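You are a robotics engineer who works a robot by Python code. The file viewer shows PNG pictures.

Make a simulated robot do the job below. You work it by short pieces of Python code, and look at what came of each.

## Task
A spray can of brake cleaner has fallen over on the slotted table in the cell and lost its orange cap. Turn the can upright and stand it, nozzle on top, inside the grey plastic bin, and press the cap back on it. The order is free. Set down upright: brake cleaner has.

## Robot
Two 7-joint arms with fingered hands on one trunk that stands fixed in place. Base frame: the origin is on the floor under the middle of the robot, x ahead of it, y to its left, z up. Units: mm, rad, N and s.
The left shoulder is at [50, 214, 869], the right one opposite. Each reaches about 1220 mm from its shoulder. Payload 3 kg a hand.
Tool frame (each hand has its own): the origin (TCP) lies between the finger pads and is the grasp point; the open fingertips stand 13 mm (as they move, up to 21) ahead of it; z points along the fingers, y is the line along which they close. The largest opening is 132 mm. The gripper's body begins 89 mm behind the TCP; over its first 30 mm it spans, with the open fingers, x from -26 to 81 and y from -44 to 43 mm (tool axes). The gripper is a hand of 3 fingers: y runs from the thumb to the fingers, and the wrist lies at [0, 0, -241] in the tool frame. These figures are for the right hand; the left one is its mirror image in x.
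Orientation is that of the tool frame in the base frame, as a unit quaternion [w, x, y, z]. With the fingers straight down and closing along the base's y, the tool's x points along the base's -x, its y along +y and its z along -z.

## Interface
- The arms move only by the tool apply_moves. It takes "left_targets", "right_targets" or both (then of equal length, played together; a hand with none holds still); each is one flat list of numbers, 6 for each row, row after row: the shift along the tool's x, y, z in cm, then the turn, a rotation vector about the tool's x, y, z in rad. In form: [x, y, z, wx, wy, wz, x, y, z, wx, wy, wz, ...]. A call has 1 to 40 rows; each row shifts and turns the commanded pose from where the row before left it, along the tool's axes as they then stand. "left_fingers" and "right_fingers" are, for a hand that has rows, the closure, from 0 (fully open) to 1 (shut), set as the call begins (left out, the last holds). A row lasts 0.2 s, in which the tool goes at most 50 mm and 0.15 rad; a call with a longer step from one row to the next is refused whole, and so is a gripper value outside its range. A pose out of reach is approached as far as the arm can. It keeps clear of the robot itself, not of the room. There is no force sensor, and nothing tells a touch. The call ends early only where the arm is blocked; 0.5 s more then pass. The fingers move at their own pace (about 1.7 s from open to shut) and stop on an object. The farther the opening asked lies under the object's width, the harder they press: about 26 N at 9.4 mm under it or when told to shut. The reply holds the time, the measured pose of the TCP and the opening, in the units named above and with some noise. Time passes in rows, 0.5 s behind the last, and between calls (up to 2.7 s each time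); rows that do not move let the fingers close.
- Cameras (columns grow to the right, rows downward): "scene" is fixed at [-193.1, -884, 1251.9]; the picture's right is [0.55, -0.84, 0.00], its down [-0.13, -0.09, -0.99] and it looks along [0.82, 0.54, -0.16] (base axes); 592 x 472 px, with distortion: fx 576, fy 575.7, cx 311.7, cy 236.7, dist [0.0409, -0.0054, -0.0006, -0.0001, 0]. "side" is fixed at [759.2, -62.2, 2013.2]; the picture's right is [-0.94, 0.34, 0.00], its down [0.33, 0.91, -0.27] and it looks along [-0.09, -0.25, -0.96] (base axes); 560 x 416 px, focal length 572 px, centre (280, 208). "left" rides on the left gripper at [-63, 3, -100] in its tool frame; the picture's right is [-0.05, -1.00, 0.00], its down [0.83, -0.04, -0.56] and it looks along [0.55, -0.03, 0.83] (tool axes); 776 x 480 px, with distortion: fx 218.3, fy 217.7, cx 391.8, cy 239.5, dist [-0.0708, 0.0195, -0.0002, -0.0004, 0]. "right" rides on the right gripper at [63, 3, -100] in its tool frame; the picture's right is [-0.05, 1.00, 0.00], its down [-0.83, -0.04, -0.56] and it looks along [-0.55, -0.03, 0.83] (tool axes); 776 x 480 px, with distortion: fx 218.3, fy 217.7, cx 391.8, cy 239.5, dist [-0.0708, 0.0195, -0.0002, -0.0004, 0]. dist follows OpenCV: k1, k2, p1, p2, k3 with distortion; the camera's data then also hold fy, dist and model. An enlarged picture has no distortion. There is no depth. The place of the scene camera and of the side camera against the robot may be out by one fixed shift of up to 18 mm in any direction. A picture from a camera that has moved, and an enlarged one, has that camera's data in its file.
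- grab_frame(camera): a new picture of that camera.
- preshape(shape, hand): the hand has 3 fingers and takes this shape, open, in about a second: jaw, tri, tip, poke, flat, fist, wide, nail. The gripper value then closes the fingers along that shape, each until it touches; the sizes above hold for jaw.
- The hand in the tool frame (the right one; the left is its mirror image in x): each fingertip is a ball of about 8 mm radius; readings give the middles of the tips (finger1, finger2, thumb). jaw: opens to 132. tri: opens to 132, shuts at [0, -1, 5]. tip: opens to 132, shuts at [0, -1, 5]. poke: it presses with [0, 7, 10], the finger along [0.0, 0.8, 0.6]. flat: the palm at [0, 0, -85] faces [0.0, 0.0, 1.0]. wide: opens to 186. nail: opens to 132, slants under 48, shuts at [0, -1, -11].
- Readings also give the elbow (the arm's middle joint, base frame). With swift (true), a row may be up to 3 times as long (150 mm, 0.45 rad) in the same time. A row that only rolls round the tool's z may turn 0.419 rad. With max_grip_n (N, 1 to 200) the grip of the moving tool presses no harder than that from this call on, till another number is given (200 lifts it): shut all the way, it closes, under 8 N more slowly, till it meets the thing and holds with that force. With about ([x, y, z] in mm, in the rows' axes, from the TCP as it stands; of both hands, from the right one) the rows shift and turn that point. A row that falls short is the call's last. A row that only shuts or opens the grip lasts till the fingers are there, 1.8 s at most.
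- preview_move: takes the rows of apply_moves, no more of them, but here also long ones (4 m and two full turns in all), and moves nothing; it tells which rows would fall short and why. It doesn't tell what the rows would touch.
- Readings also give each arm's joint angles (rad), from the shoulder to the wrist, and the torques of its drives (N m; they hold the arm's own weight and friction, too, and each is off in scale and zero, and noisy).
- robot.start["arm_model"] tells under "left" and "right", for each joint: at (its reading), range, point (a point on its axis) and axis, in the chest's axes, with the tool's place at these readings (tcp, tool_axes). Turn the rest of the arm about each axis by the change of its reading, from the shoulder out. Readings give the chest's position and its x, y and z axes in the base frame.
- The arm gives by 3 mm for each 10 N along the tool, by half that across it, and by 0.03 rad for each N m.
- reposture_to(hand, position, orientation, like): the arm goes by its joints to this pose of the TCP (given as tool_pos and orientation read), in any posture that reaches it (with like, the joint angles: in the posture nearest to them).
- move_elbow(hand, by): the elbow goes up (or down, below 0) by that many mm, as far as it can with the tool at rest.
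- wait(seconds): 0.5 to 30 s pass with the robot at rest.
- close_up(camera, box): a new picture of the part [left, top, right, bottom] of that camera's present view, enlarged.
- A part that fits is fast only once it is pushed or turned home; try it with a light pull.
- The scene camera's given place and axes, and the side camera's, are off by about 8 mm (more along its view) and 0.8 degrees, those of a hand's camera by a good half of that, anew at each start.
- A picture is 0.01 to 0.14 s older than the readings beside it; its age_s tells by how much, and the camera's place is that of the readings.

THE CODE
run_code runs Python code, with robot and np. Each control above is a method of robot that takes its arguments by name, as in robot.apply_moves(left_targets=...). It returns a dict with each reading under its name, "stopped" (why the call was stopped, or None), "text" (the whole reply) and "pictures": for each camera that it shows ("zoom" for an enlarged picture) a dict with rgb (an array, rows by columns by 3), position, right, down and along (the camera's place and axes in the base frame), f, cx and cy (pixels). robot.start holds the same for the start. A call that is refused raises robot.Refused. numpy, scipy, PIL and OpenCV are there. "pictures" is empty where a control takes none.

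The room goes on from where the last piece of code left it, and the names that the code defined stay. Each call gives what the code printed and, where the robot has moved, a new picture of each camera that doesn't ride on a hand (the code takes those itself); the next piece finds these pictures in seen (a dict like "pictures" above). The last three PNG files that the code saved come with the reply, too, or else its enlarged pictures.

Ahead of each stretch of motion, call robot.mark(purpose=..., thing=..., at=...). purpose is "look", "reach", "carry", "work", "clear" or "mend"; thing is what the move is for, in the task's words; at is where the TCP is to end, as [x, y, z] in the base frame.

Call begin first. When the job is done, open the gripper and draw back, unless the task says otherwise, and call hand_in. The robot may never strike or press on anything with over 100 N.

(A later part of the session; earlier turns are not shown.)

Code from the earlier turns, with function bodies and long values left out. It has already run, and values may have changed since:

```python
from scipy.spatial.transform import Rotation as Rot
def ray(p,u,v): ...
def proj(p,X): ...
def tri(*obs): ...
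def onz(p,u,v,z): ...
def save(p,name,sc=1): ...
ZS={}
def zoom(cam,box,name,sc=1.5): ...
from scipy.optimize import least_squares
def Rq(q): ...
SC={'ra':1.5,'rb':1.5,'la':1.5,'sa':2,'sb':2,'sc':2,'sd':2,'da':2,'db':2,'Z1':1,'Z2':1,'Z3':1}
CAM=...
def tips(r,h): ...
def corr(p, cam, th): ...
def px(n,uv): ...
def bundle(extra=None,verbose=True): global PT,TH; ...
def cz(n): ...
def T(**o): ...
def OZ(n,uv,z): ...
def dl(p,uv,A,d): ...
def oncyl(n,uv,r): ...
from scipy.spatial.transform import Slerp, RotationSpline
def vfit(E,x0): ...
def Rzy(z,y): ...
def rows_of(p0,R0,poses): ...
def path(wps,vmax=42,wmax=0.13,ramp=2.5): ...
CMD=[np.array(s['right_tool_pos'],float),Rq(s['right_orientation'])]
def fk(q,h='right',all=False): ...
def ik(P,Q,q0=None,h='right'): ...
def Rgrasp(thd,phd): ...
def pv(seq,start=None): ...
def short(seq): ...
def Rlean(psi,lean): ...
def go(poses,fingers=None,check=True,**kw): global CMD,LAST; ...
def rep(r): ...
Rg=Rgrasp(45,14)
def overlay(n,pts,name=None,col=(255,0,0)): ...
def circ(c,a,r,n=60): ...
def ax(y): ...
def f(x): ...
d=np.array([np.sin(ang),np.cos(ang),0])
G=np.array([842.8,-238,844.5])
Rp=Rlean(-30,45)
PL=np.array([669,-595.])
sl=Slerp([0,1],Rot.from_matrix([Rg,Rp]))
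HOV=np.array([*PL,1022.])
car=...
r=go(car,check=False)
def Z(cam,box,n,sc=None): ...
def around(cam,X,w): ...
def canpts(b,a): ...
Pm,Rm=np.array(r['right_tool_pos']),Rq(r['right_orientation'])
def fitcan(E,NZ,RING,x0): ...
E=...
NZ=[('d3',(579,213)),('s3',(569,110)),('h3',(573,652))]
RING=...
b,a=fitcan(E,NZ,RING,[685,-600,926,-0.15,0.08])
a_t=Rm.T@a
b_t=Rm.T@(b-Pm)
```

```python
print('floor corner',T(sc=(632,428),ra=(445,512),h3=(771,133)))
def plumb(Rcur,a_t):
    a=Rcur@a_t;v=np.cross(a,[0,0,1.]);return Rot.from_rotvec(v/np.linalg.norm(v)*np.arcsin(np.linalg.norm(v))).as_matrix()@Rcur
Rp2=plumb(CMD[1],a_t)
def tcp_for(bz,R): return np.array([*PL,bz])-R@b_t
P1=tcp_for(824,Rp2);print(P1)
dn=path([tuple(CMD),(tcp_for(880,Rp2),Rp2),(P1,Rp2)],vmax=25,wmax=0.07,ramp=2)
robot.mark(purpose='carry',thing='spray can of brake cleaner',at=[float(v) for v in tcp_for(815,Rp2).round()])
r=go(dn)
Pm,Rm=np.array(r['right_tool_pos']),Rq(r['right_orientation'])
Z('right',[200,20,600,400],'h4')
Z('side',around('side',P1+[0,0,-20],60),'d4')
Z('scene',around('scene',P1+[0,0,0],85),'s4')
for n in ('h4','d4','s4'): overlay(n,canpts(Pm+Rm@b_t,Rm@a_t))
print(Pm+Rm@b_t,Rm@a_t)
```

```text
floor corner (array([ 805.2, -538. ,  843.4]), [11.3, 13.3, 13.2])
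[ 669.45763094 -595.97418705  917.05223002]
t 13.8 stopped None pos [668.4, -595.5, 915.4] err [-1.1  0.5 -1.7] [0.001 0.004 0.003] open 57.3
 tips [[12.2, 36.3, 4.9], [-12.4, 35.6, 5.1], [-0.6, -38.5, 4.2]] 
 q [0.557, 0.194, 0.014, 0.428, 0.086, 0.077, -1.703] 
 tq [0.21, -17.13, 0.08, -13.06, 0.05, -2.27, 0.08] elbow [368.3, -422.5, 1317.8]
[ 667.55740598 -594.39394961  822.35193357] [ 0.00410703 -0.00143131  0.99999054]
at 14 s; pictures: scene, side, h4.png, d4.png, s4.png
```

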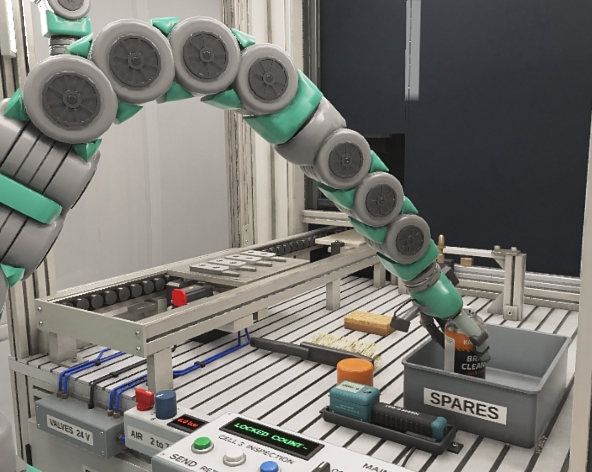

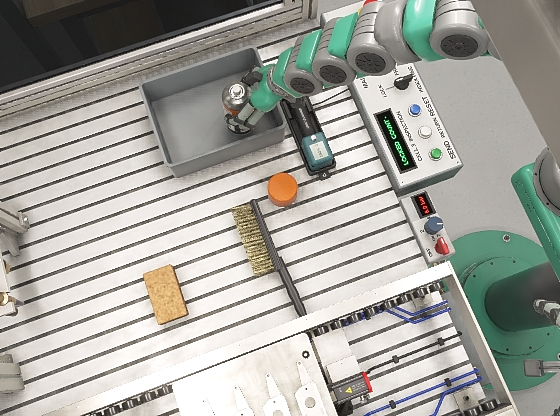

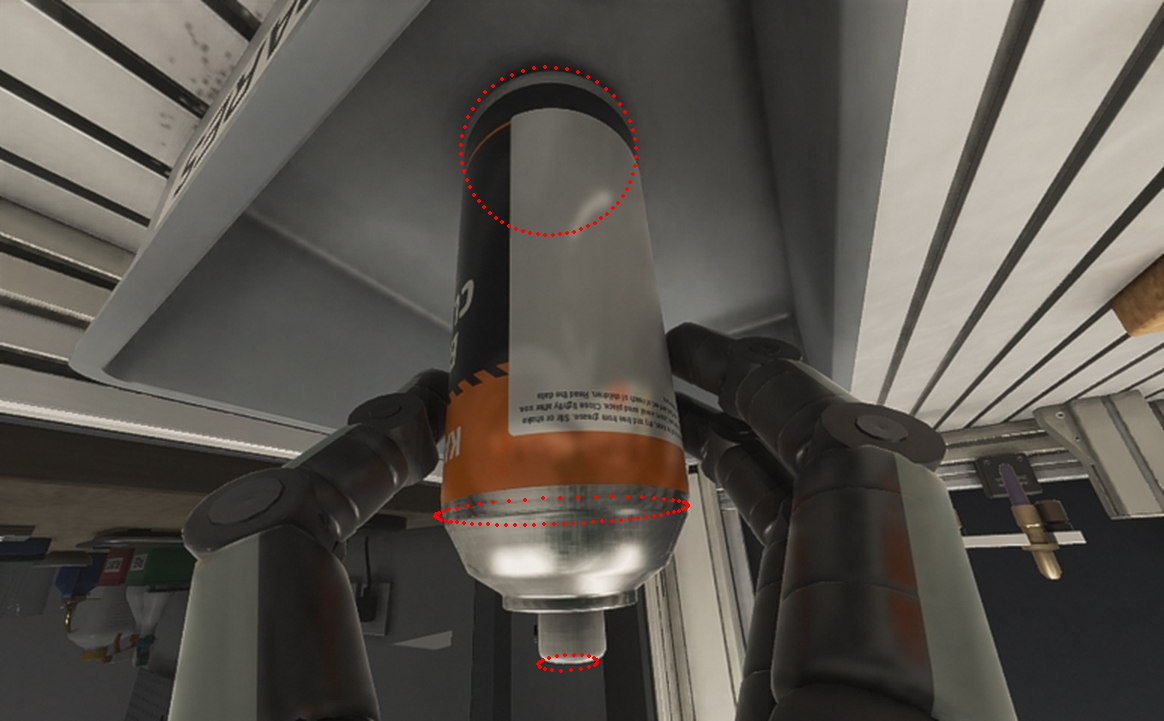

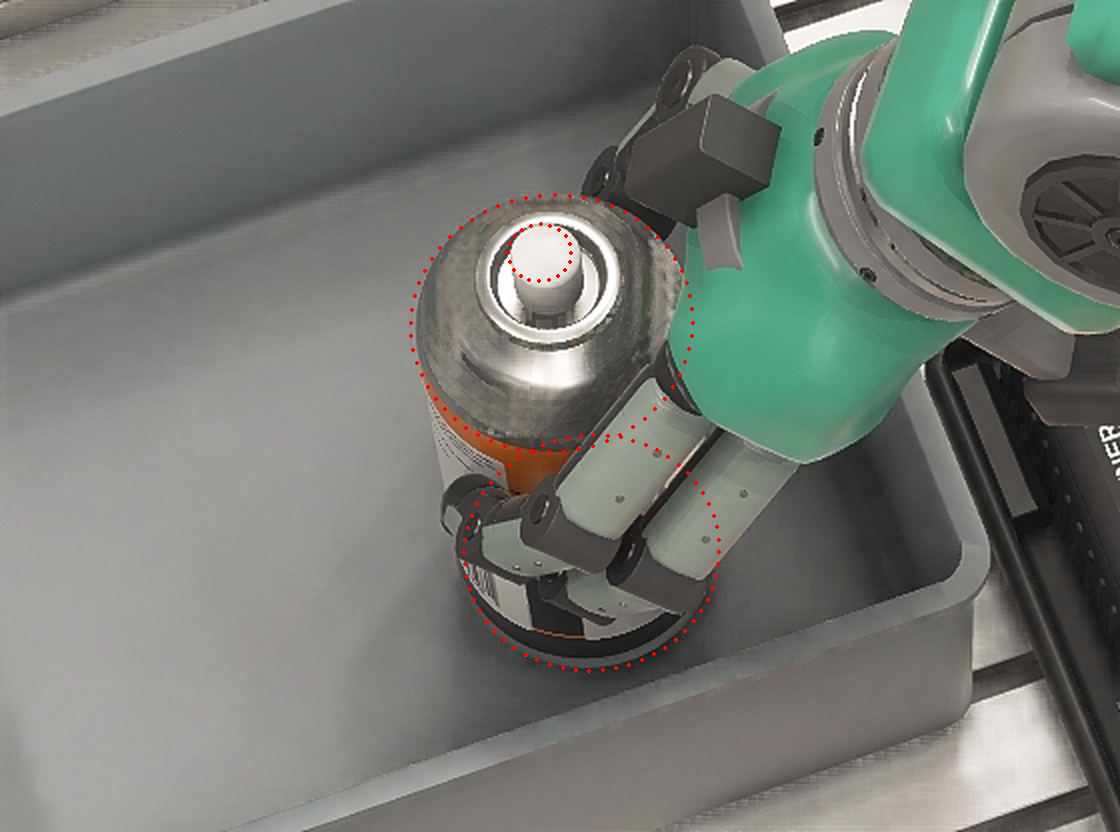

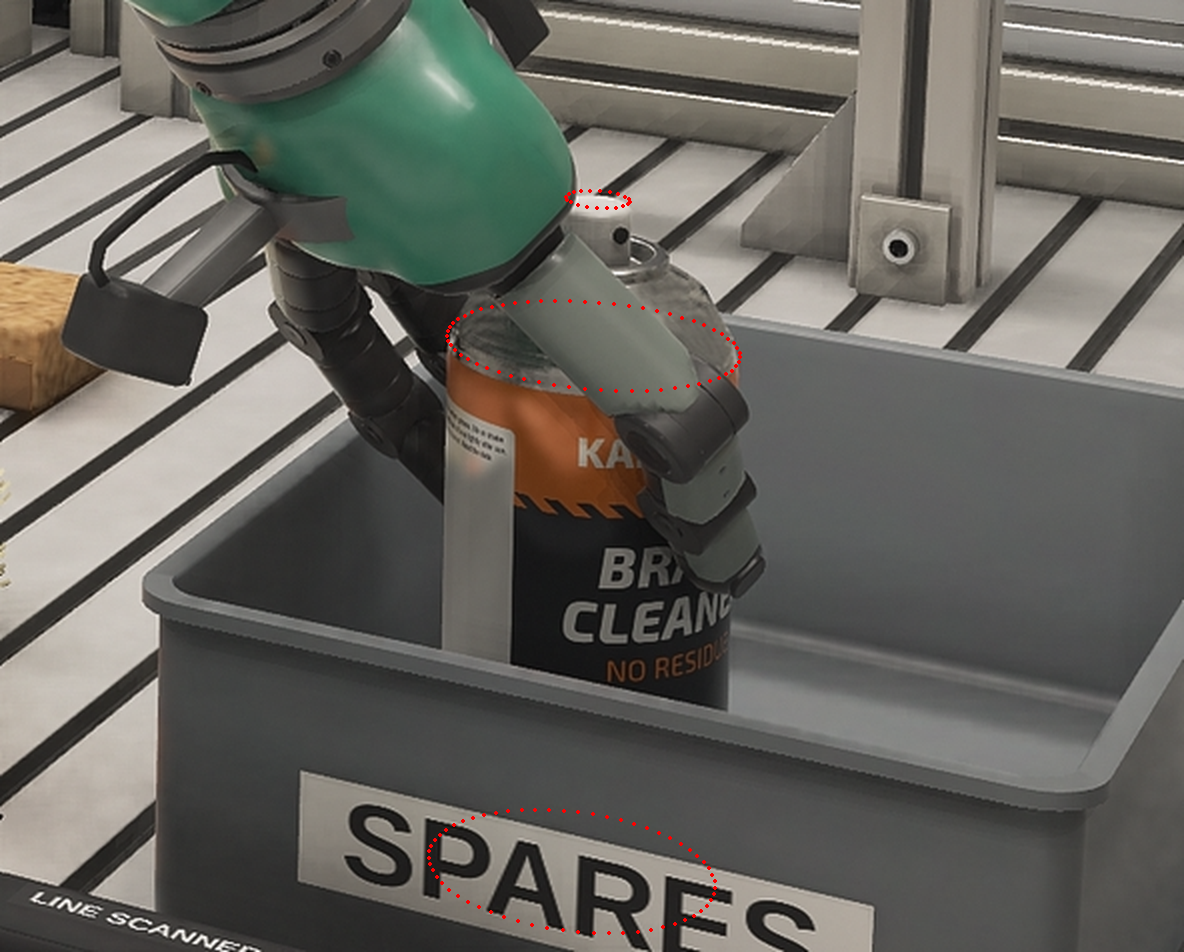

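```python
p=CMD[0]
r=go([(p+[0,0,-4],Rp2),(p+[0,0,-7],Rp2),(p+[0,0,-8.5],Rp2)],check=False)
Pm,Rm=np.array(r['right_tool_pos']),Rq(r['right_orientation'])
print(Pm+Rm@b_t,Rm@a_t)
Z('right',[200,20,600,400],'h5')
Z('scene',around('scene',P1+[0,0,0],85),'s5')
```

```text
t 14.8 stopped None pos [668.6, -596.2, 908.7] err [-0.9 -0.2  0.1] [0.001 0.002 0.003] open 57.3
 tips [[12.2, 36.3, 4.9], [-12.4, 35.6, 5.1], [-0.6, -38.5, 4.2]] 
 q [0.555, 0.195, 0.016, 0.431, 0.082, 0.068, -1.703] 
 tq [-0.05, -10.95, 0.07, -1.08, 0.06, 0.97, 0.04] elbow [371.6, -425.1, 1315.9]
[ 667.92834639 -595.14004854  815.65000611] [ 2.26839142e-03 -9.36621083e-04  9.99996989e-01]
at 15 s; pictures: scene, side, h5.png, s5.png
```

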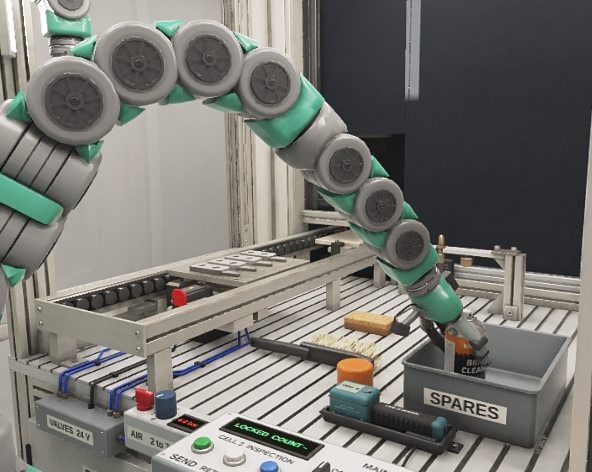

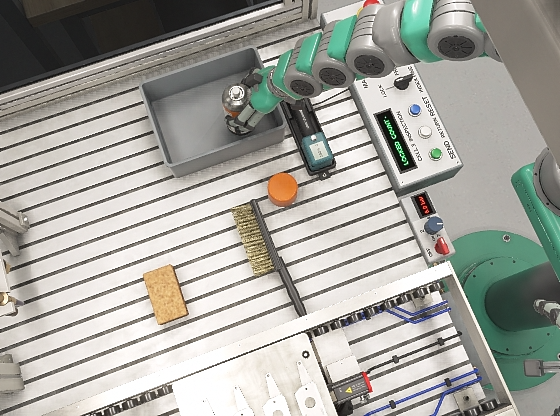

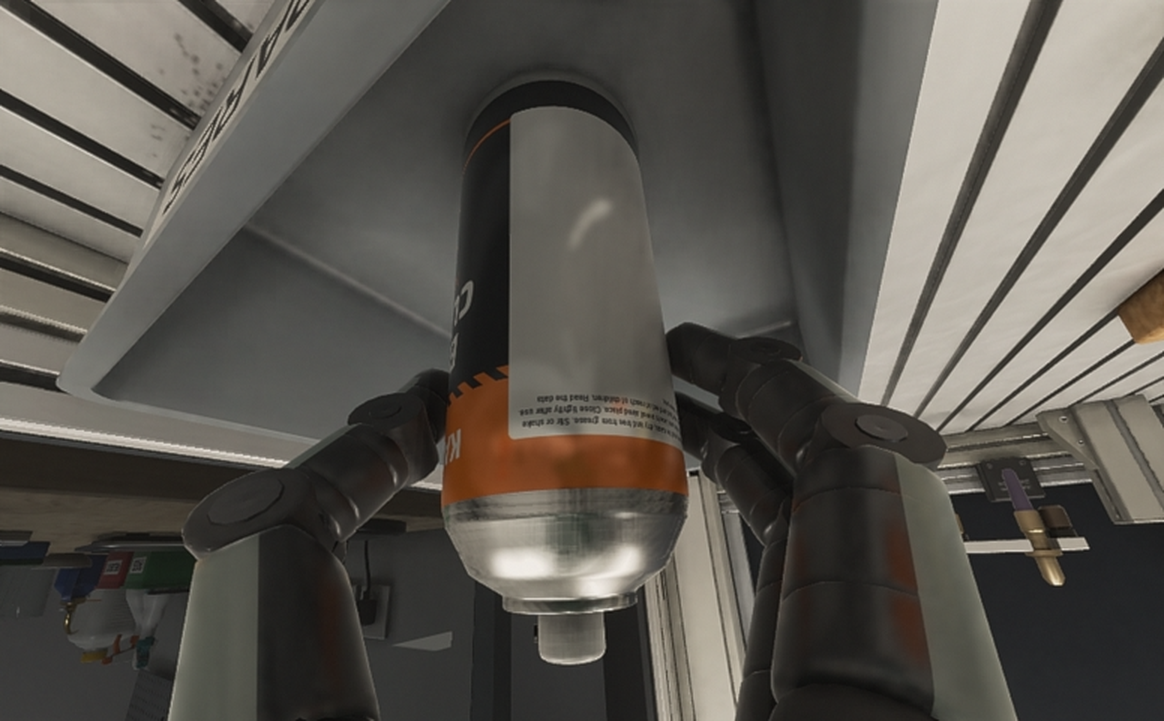

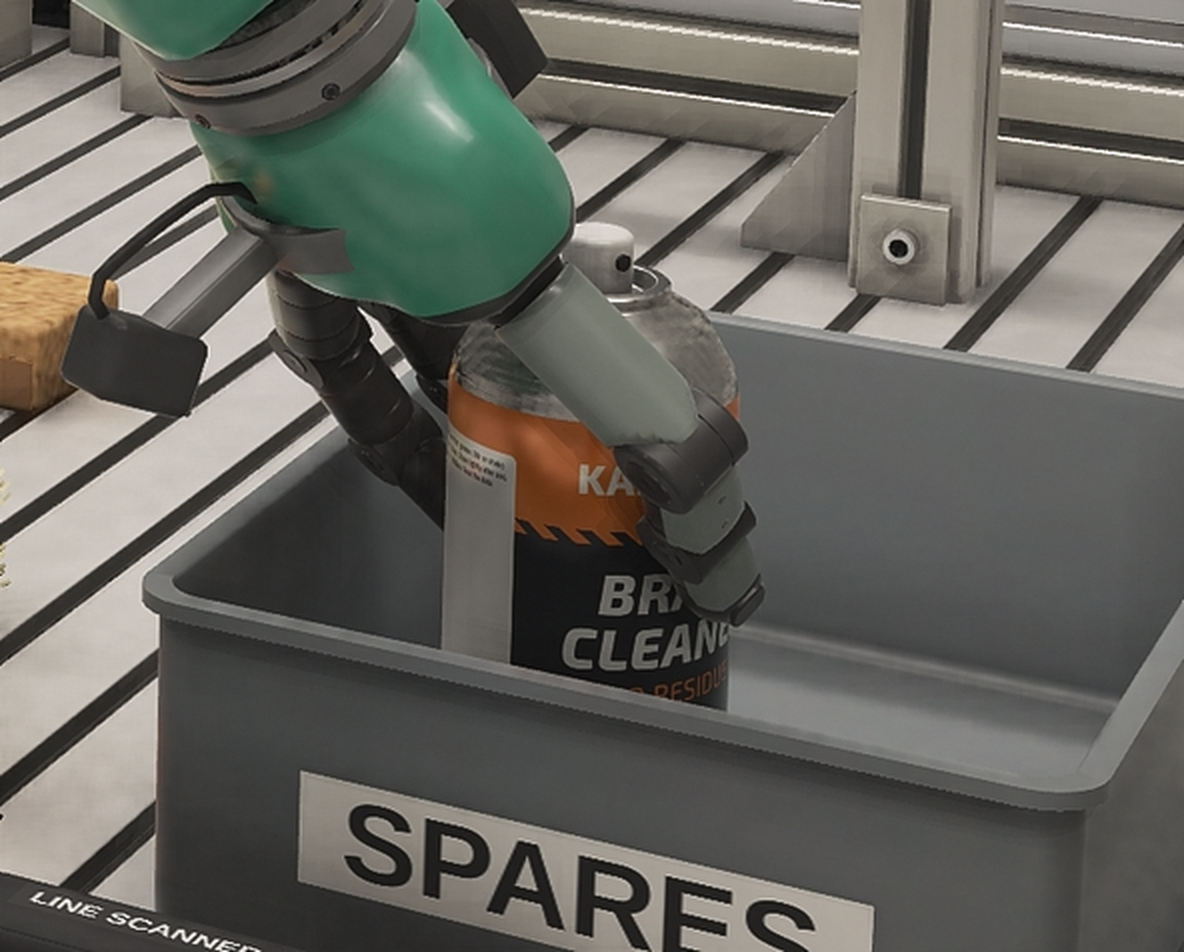

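```python
CAP=np.array([636.1,-410.8,857.])
Rc=Rlean(-15,0)
p=CMD[0].copy();back=p-Rp2[:,2]*105
robot.mark(purpose='clear',thing='spray can of brake cleaner',at=[float(v) for v in back.round()])
r=go([tuple(CMD)],0.32,check=False)
sl=Slerp([0,1],Rot.from_matrix([Rp2,Rc]))
PC=np.array([CAP[0],CAP[1],915.])
pa=path([tuple(CMD),(p-Rp2[:,2]*80,Rp2),(np.array([608,-530,1005.]),sl(0.25).as_matrix()),(np.array([628,-435,975.]),sl(0.85).as_matrix()),(PC,Rc)],vmax=36,wmax=0.12,ramp=2)
tt=np.array(r['right_fingertips'])
for q,R in pa:
    w=q+tt@R.T;print(q.round(),(np.hypot(w[:,0]-668,w[:,1]+595)-32-9).round(),w[:,2].round())
```

```text
t 16.3 stopped None pos [669.1, -595.1, 907.3] err [-0.4  0.9 -1.3] [0.001 0.004 0.003] open 86.6
 tips [[11.9, 53.0, 5.5], [-12.4, 53.8, 4.4], [-0.7, -53.8, 4.5]] 
 q [0.555, 0.197, 0.016, 0.431, 0.082, 0.068, -1.702] 
 tq [0.13, -12.66, 0.39, -5.34, 0.02, -0.45, 0.05] elbow [371.6, -423.1, 1313.6]
[ 665. -596.  916.] [11. 12. 15.] [905. 920. 912.]
[ 652. -591.  936.] [12.  8. 19.] [926. 941. 933.]
[ 635. -580.  963.] [25. 15. 25.] [952. 967. 959.]
[ 620. -562.  986.] [46. 33. 32.] [976. 990. 983.]
[ 609. -539. 1003.] [74. 60. 40.] [ 992. 1005. 1000.]
[ 609. -512. 1004.] [101.  87.  45.] [ 993. 1004. 1001.]
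[ 614. -486.  999.] [126. 114.  52.] [989. 997. 995.]
[ 620. -461.  990.] [151. 140.  64.] [981. 987. 986.]
[ 628. -435.  975.] [175. 167.  80.] [968. 972. 971.]
[ 633. -419.  947.] [191. 183.  92.] [941. 943. 943.]
[ 635. -413.  923.] [198. 190.  97.] [917. 919. 919.]
[ 636. -411.  915.] [199. 192.  99.] [909. 911. 910.]
at 16 s; pictures: scene, side
```

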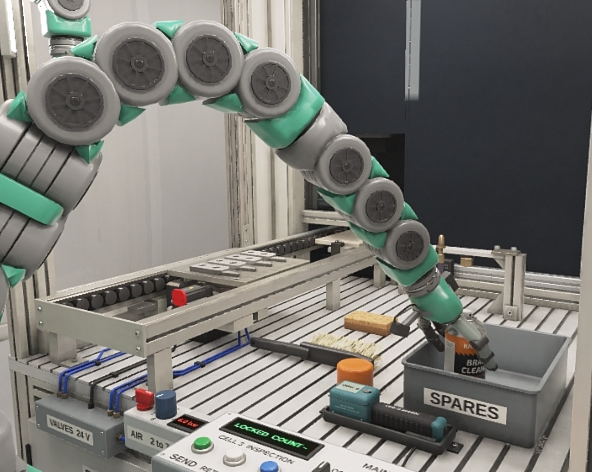

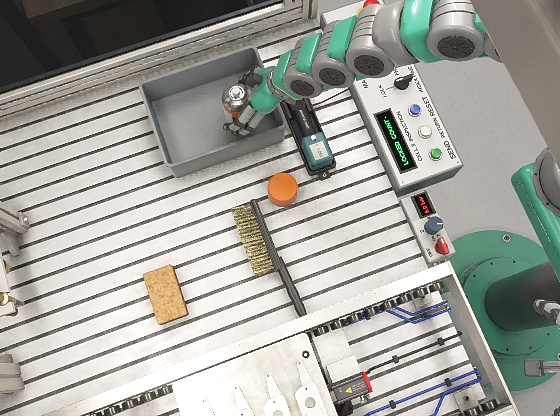

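```python
pa=path([tuple(CMD),(p-Rp2[:,2]*45,Rp2),(p-Rp2[:,2]*90,Rp2),(np.array([608,-530,1005.]),sl(0.25).as_matrix()),(np.array([628,-435,975.]),sl(0.85).as_matrix()),(PC,Rc)],vmax=36,wmax=0.12,ramp=2)
print(min((np.hypot((q+tt@R.T)[:,0]-668,(q+tt@R.T)[:,1]+595)-41).min() for q,R in pa))
robot.mark(purpose='reach',thing='orange cap',at=[636.,-411.,840.])
r=go(pa)
Z('right',[150,100,600,400],'h6')
Z('side',around('side',[668,-595,920],45),'d6')
Z('scene',around('scene',[668,-595,930],50),'s6')
```

```text
12.596066985124004
t 19.1 stopped None pos [634.5, -408.1, 915.0] err [-1.6  2.7  0. ] [-0.002  0.    -0.003] open 86.6
 tips [[11.9, 53.0, 5.5], [-12.4, 53.8, 4.4], [-0.7, -53.8, 4.5]] 
 q [0.4, 0.222, -0.068, 0.319, 0.112, 0.398, -1.663] 
 tq [0.26, -13.4, 1.37, -5.73, -0.05, 0.21, 0.03] elbow [434.3, -333.8, 1330.0]
at 19 s; pictures: scene, side, h6.png, d6.png, s6.png
```

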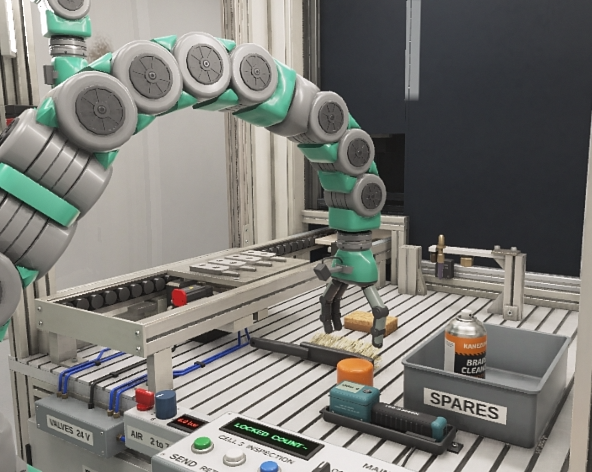

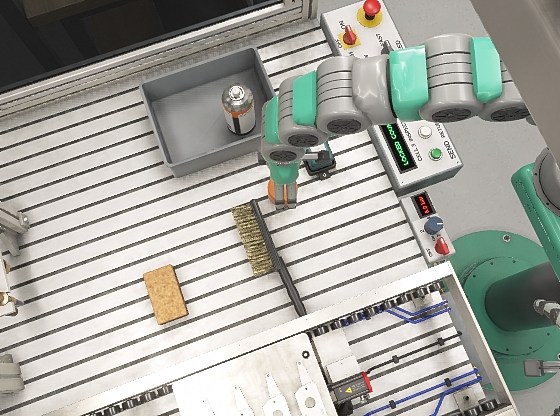

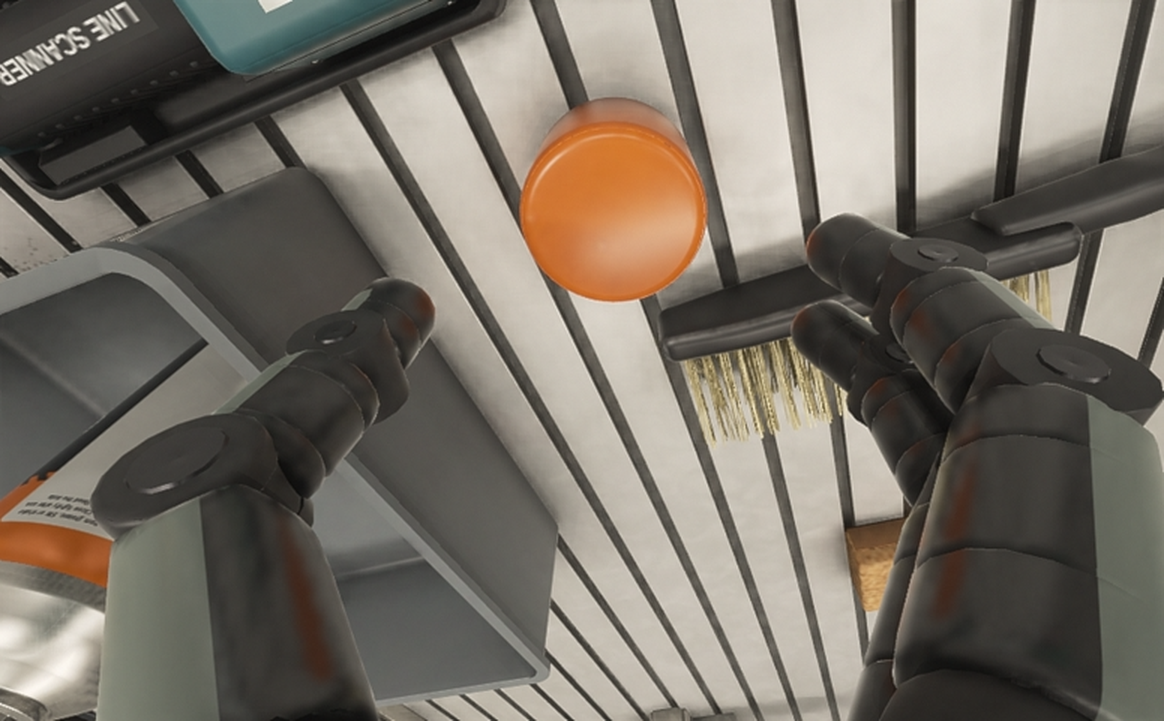

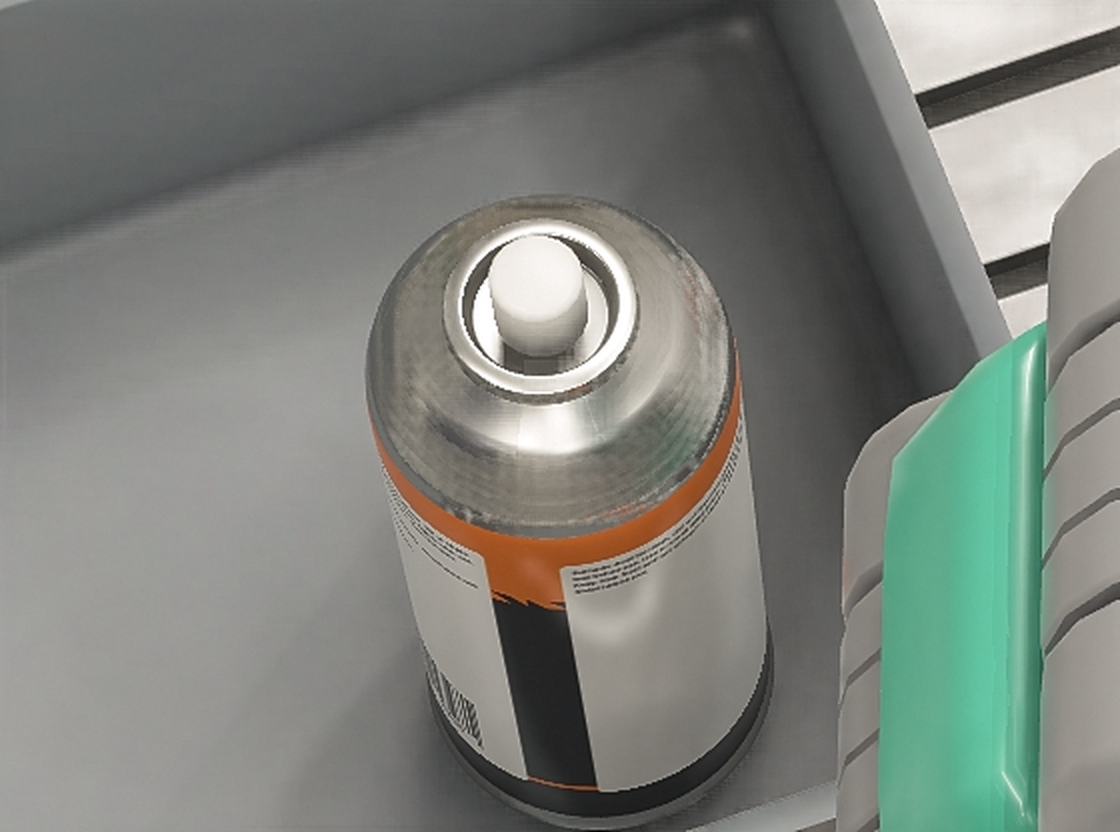

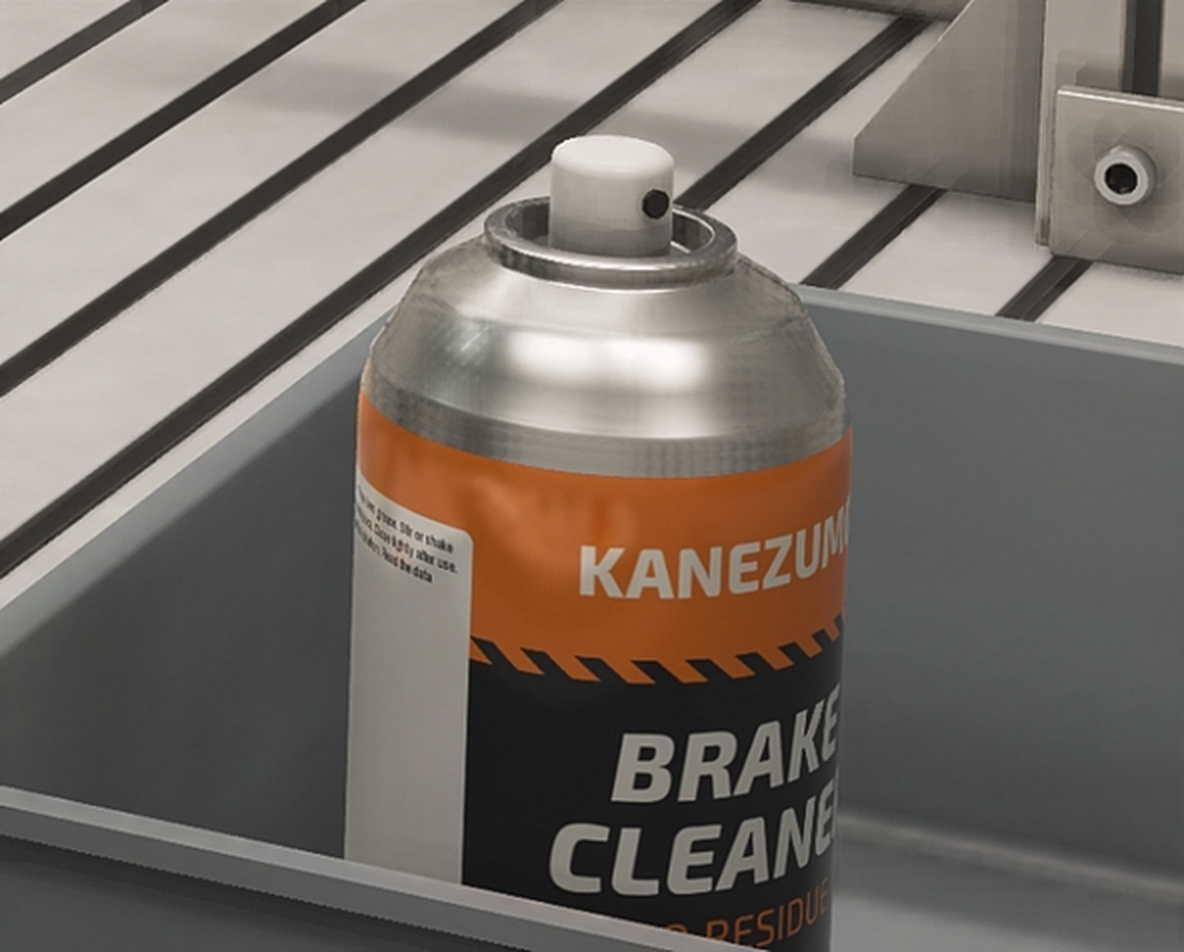

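```python
print('nozzle',T(d6=(536,277),s6=(613,155)),'collar',T(d6=(541,306),s6=(611,232)))
print('can axis',vfit([('d6',(366,380)),('d6',(423,640)),('d6',(738,350)),('d6',(769,620)),('s6',(359,410)),('s6',(345,850)),('s6',(853,440)),('s6',(830,930))],[668,-595,32]))
pts=np.vstack([circ(CAP+[0,0,-3],[0,0,1],32.2),circ(CAP+[0,0,-45],[0,0,1],32.2)])
overlay('h6',pts)
print(ZS['h6']['position'],np.array(r['right_tool_pos'])+Rq(r['right_orientation'])@[63,3,-100])
print(OZ('h6',(614,213),855))
```

```text
nozzle (array([ 668.2, -595.1,  975.8]), [0.1, 0.1]) collar (array([ 668.2, -595.2,  965.2]), [0.1, 0.1])
can axis (array([ 667.6, -595.5,   32. ]), array([-0.1,  0.1, -0.3,  0.2,  0. ,  0. ,  0.1, -0.1]))
[ 574.2 -387.4 1014.9] [ 574.50818204 -388.51584543 1014.97721074]
[ 632.  -407.1  855. ]
at 19 s; pictures: h6.png
```

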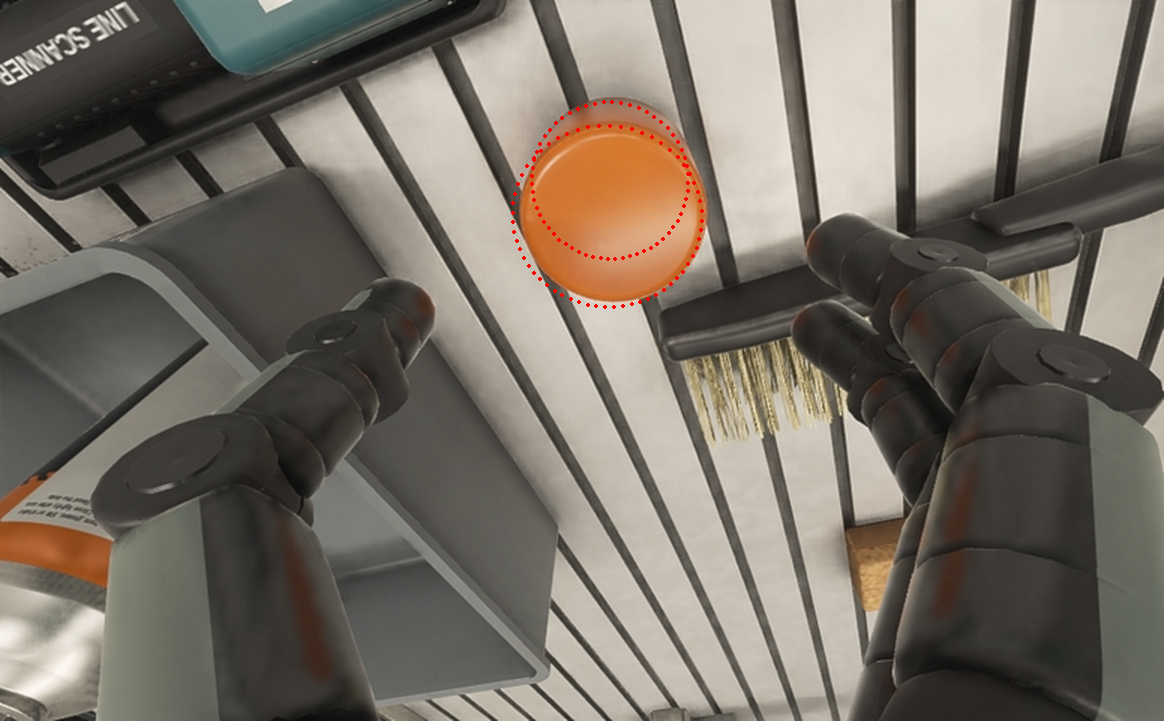

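```python
GC=np.array([635.4,-410.3,841.])
robot.mark(purpose='reach',thing='orange cap',at=[float(v) for v in GC.round()])
r=go(path([tuple(CMD),(GC,Rc)],vmax=28,ramp=1.5))
if r and not r['stopped'] and np.linalg.norm(np.array(r['right_tool_pos'])-GC)<2.5:
    r=go([tuple(CMD)],1.0,check=False)
Z('right',[250,130,530,330],'h7')
Z('scene',around('scene',[635,-410,860],50),'s7')
Pm,Rm=np.array(r['right_tool_pos']),Rq(r['right_orientation'])
```

```text
t 20.7 stopped None pos [634.6, -409.5, 840.8] err [-0.8  0.8 -0.2] [-0.002  0.    -0.003] open 86.6
 tips [[11.9, 53.0, 5.5], [-12.4, 53.8, 4.4], [-0.7, -53.8, 4.5]] 
 q [0.386, 0.248, -0.063, 0.347, 0.106, 0.335, -1.665] 
 tq [0.0, -13.69, 1.09, -5.61, 0.07, 0.12, 0.06] elbow [457.3, -342.7, 1288.9]
t 22.8 stopped None pos [634.5, -409.5, 840.9] err [-0.9  0.8 -0.1] [-0.002  0.    -0.003] open 56.5
 tips [[12.5, 35.2, 5.2], [-11.6, 35.5, 4.6], [-0.1, -38.8, 4.0]] 
 q [0.386, 0.248, -0.063, 0.347, 0.106, 0.335, -1.665] 
 tq [-0.03, -13.7, 1.1, -5.04, 0.02, 0.07, 0.07] elbow [457.3, -342.7, 1288.9]
at 23 s; pictures: scene, side, h7.png, s7.png
```

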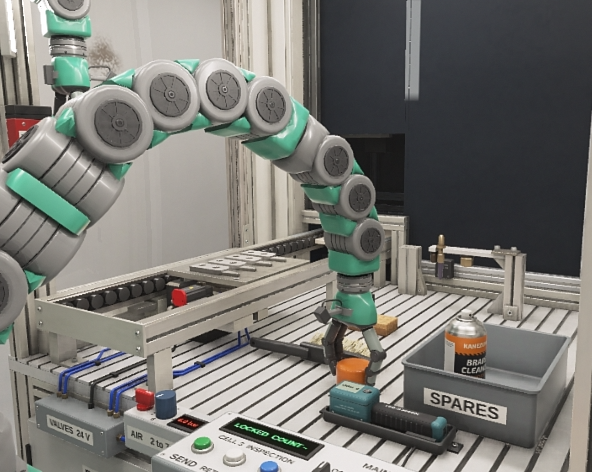

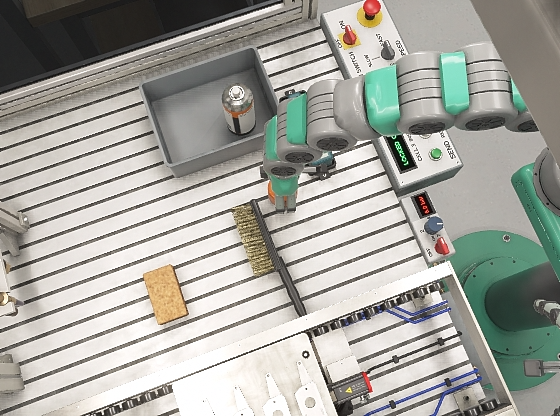

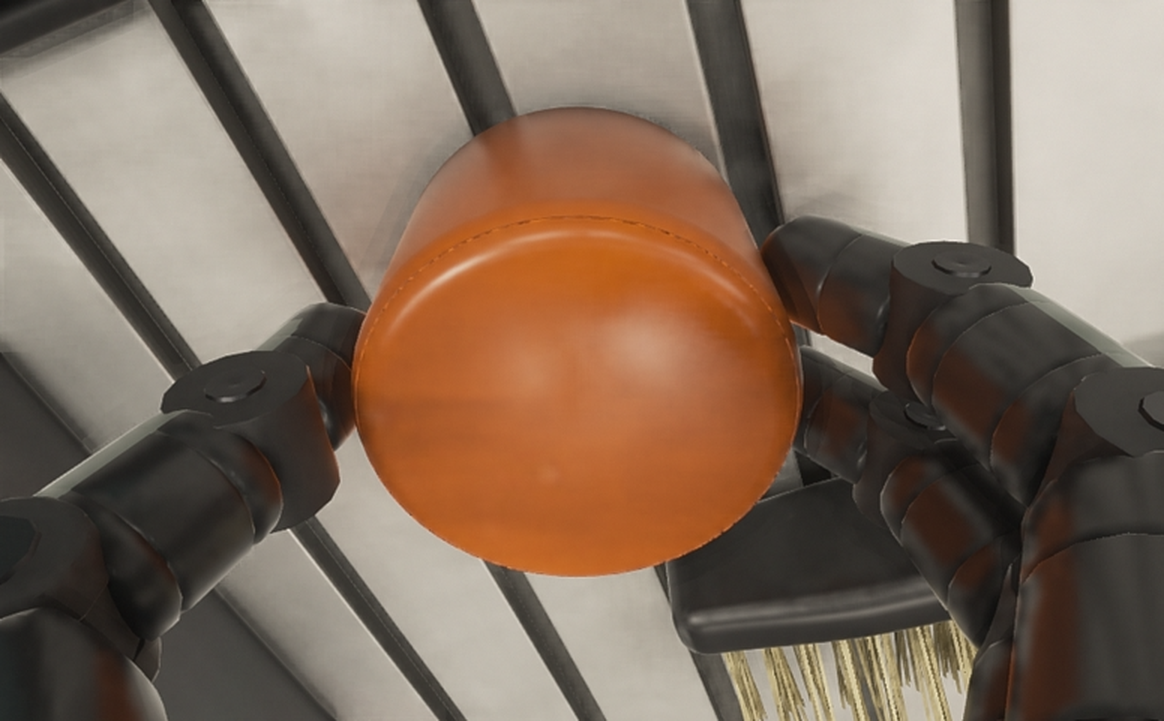

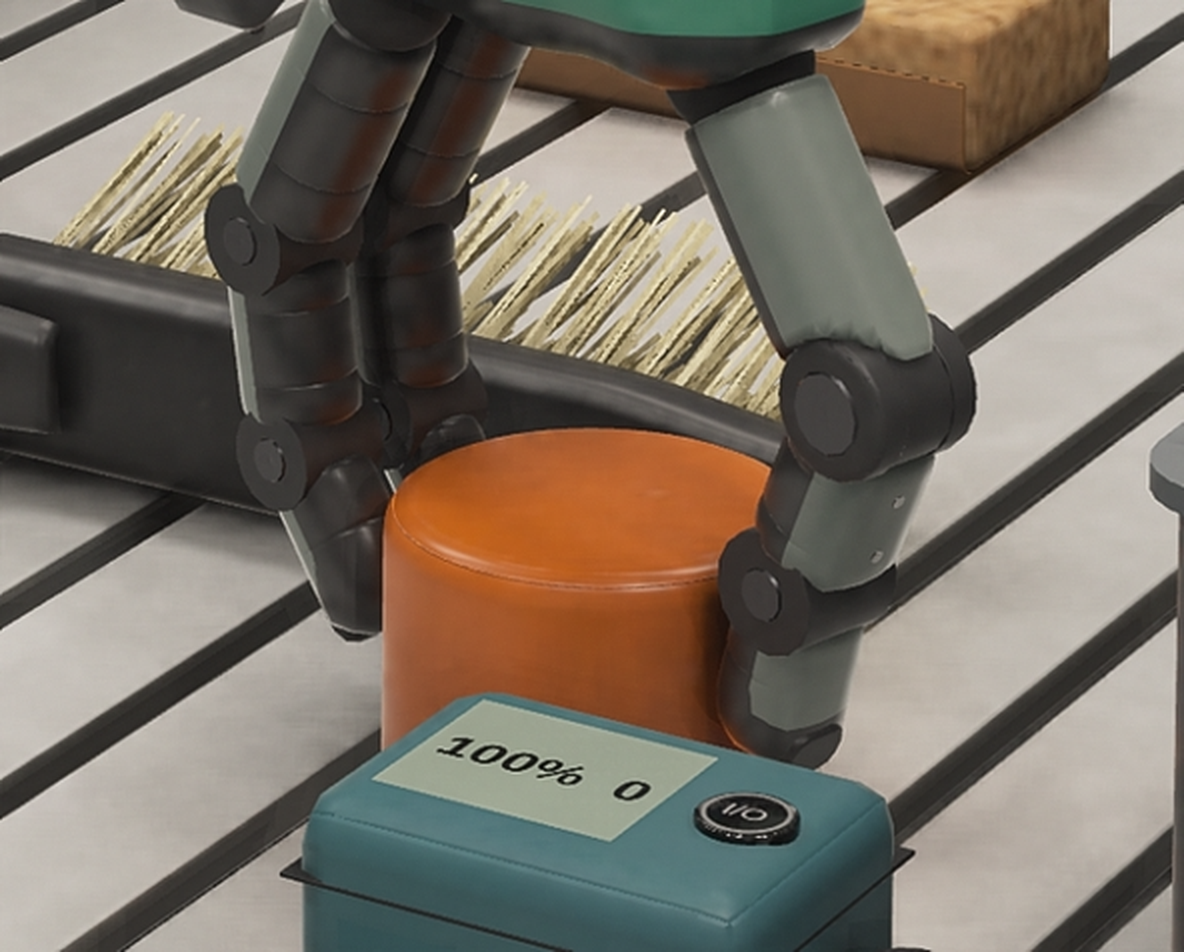

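```python
CAN=np.array([667.9,-595.3])
HC=np.array([*CAN,1016.])
robot.mark(purpose='carry',thing='orange cap',at=[668.,-595.,977.])
pa=path([tuple(CMD),(np.array([636,-416,920.]),Rc),(np.array([645,-470,1010.]),Rc),(np.array([662,-565,1030.]),Rc),(HC,Rc)],vmax=38,ramp=2.5)
print([q.round().tolist() for q,_ in pa])
r=go(pa)
Z('right',[250,130,530,330],'h8')
Z('side',around('side',[668,-595,980],45),'d8')
Z('scene',around('scene',[668,-595,985],50),'s8')
Pm,Rm=np.array(r['right_tool_pos']),Rq(r['right_orientation'])
```

```text
[[635.0, -410.0, 848.0], [635.0, -411.0, 871.0], [636.0, -415.0, 908.0], [637.0, -422.0, 944.0], [640.0, -439.0, 978.0], [644.0, -463.0, 1006.0], [650.0, -497.0, 1020.0], [656.0, -533.0, 1027.0], [663.0, -569.0, 1030.0], [667.0, -589.0, 1020.0], [668.0, -595.0, 1016.0]]
t 25.4 stopped None pos [667.5, -593.7, 1014.6] err [-0.4  1.6 -1.4] [ 0.     0.002 -0.003] open 56.6
 tips [[12.5, 35.2, 5.2], [-11.6, 35.5, 4.6], [-0.1, -38.8, 4.0]] 
 q [0.513, 0.344, 0.024, 0.054, -0.026, 0.632, -1.868] 
 tq [0.24, -14.64, -0.27, -9.25, -0.08, 0.64, 0.09] elbow [454.1, -460.7, 1295.2]
at 25 s; pictures: scene, side, h8.png, d8.png, s8.png
```

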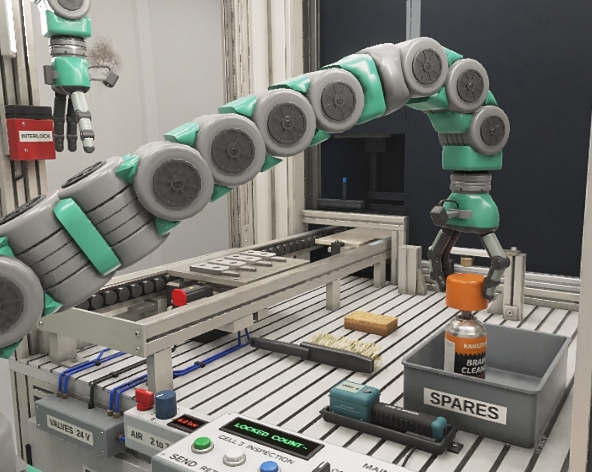

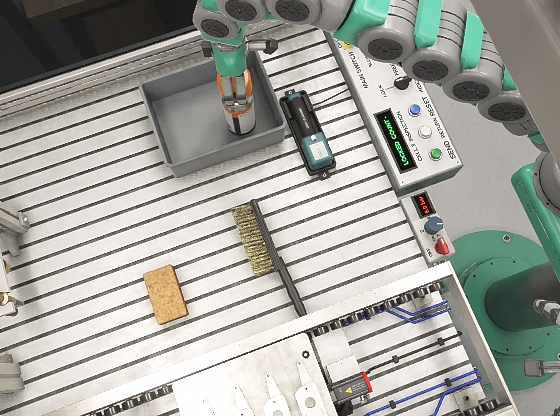

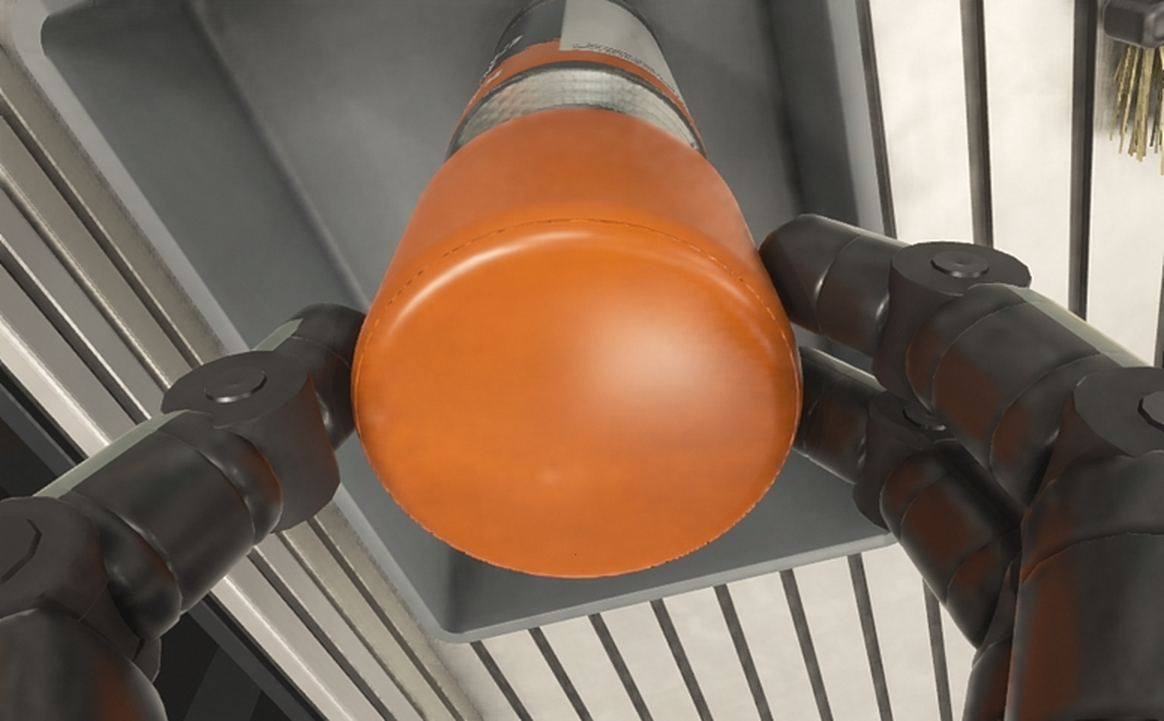

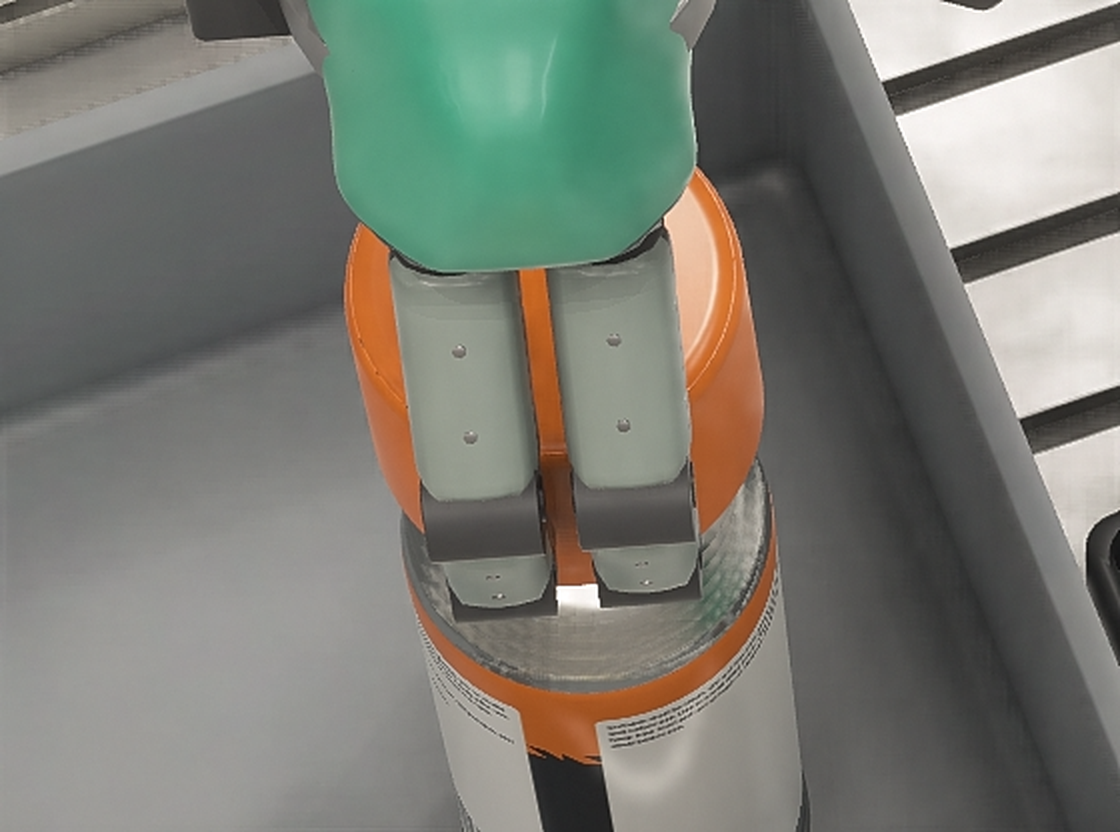

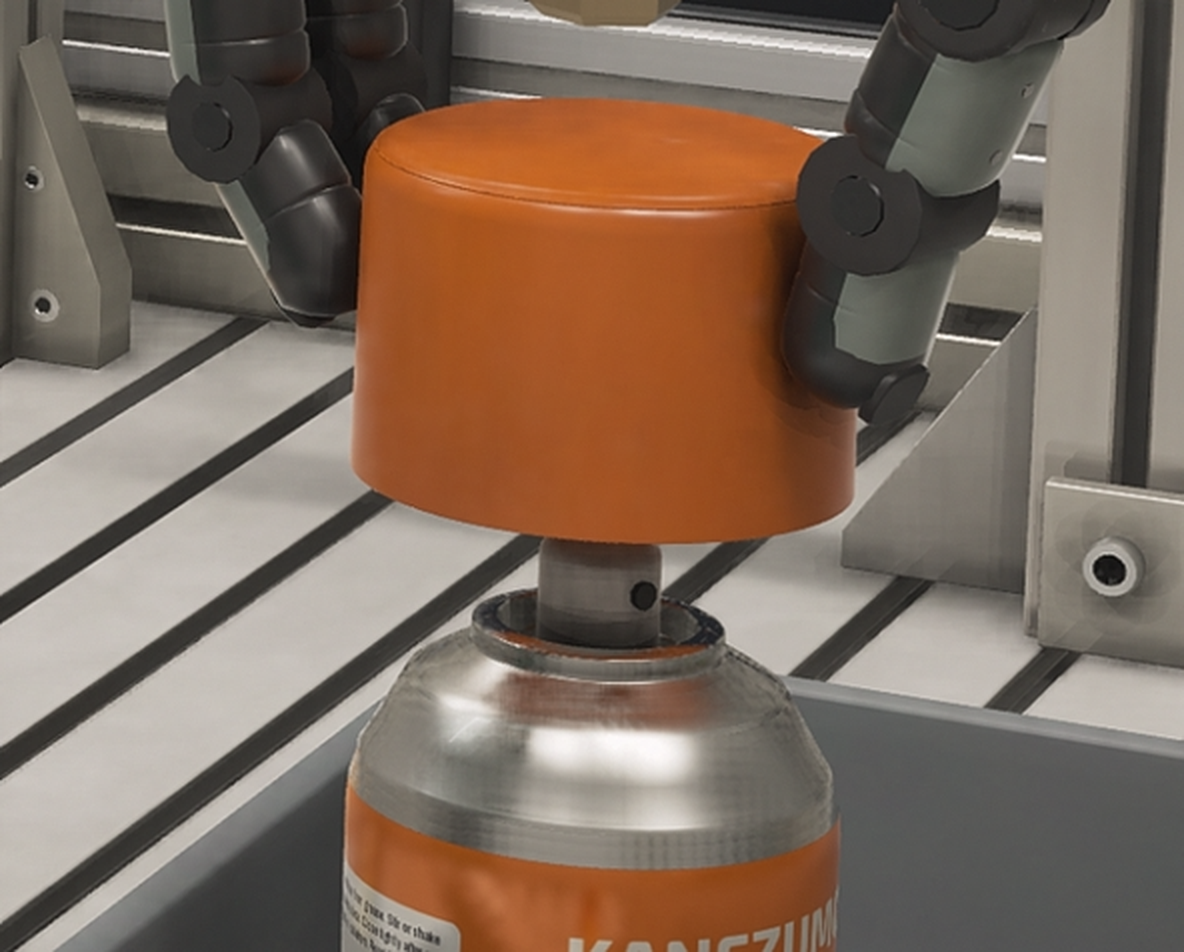

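```python
capE=[('s8',(361,200)),('s8',(351,460)),('s8',(855,480)),('d8',(345,300)),('d8',(372,440)),('d8',(743,250)),('d8',(764,400))]
canE=[('s8',(345,800)),('s8',(341,940)),('s8',(841,830)),('s8',(837,940)),('d8',(402,545)),('d8',(450,770)),('d8',(776,520)),('d8',(801,760))]
c1=vfit(capE,[668,-595,32]);c2=vfit(canE,[668,-595,32]);print('cap',c1,'\ncan',c2)
print('hand cam: cap',vfit([('h8',(357,350)),('h8',(420,200)),('h8',(798,350)),('h8',(735,200)),('s8',(361,200)),('s8',(351,460)),('s8',(855,480))],[668,-595,32]))
print('hand cam: can',vfit([('h8',(500,38)),('h8',(460,120)),('h8',(657,45)),('h8',(692,120)),('s8',(345,800)),('s8',(841,830))],[668,-595,32]))
def hcyl(n,uv,c,r):
    o,v=ray(cz(n),*px(n,uv));w=o[:2]-c[:2];a,b,cc=v[:2]@v[:2],2*v[:2]@w,w@w-r*r
    return (o+v*(-b-np.sqrt(b*b-4*a*cc))/(2*a)).round(1)
print('cap bottom',hcyl('s8',(605,539),c1[0],c1[0][2]),'cap top edge',hcyl('s8',(605,208),c1[0],c1[0][2]))
print('label top',hcyl('s8',(595,866),c2[0],32),'shoulder',hcyl('s8',(595,828),c2[0],31.3))
```

```text
cap (array([ 668.4, -594.7,   32.3]), array([-0. ,  0.2,  0.1, -0.4,  0.3, -0.5,  0.3])) 
can (array([ 667.9, -595.4,   32.2]), array([ 0.1,  0. , -0. ,  0.1, -0.2,  0.2, -0. , -0.1]))
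hand cam: cap (array([ 670.8, -593.9,   32.5]), array([-0.8,  0.8, -0.3,  0.4, -0.1,  0.1,  0. ]))
hand cam: can (array([ 669. , -595. ,   32.1]), array([ 0.5, -0.5, -0.4,  0.2,  0.2,  0. ]))
cap bottom [ 638.  -605.7  986.3] cap top edge [ 637.5 -604.2 1030.1]
label top [ 637.8 -606.1  942.4] shoulder [ 638.4 -605.8  947.3]
at 25 s; pictures: none, as the robot has not moved
```

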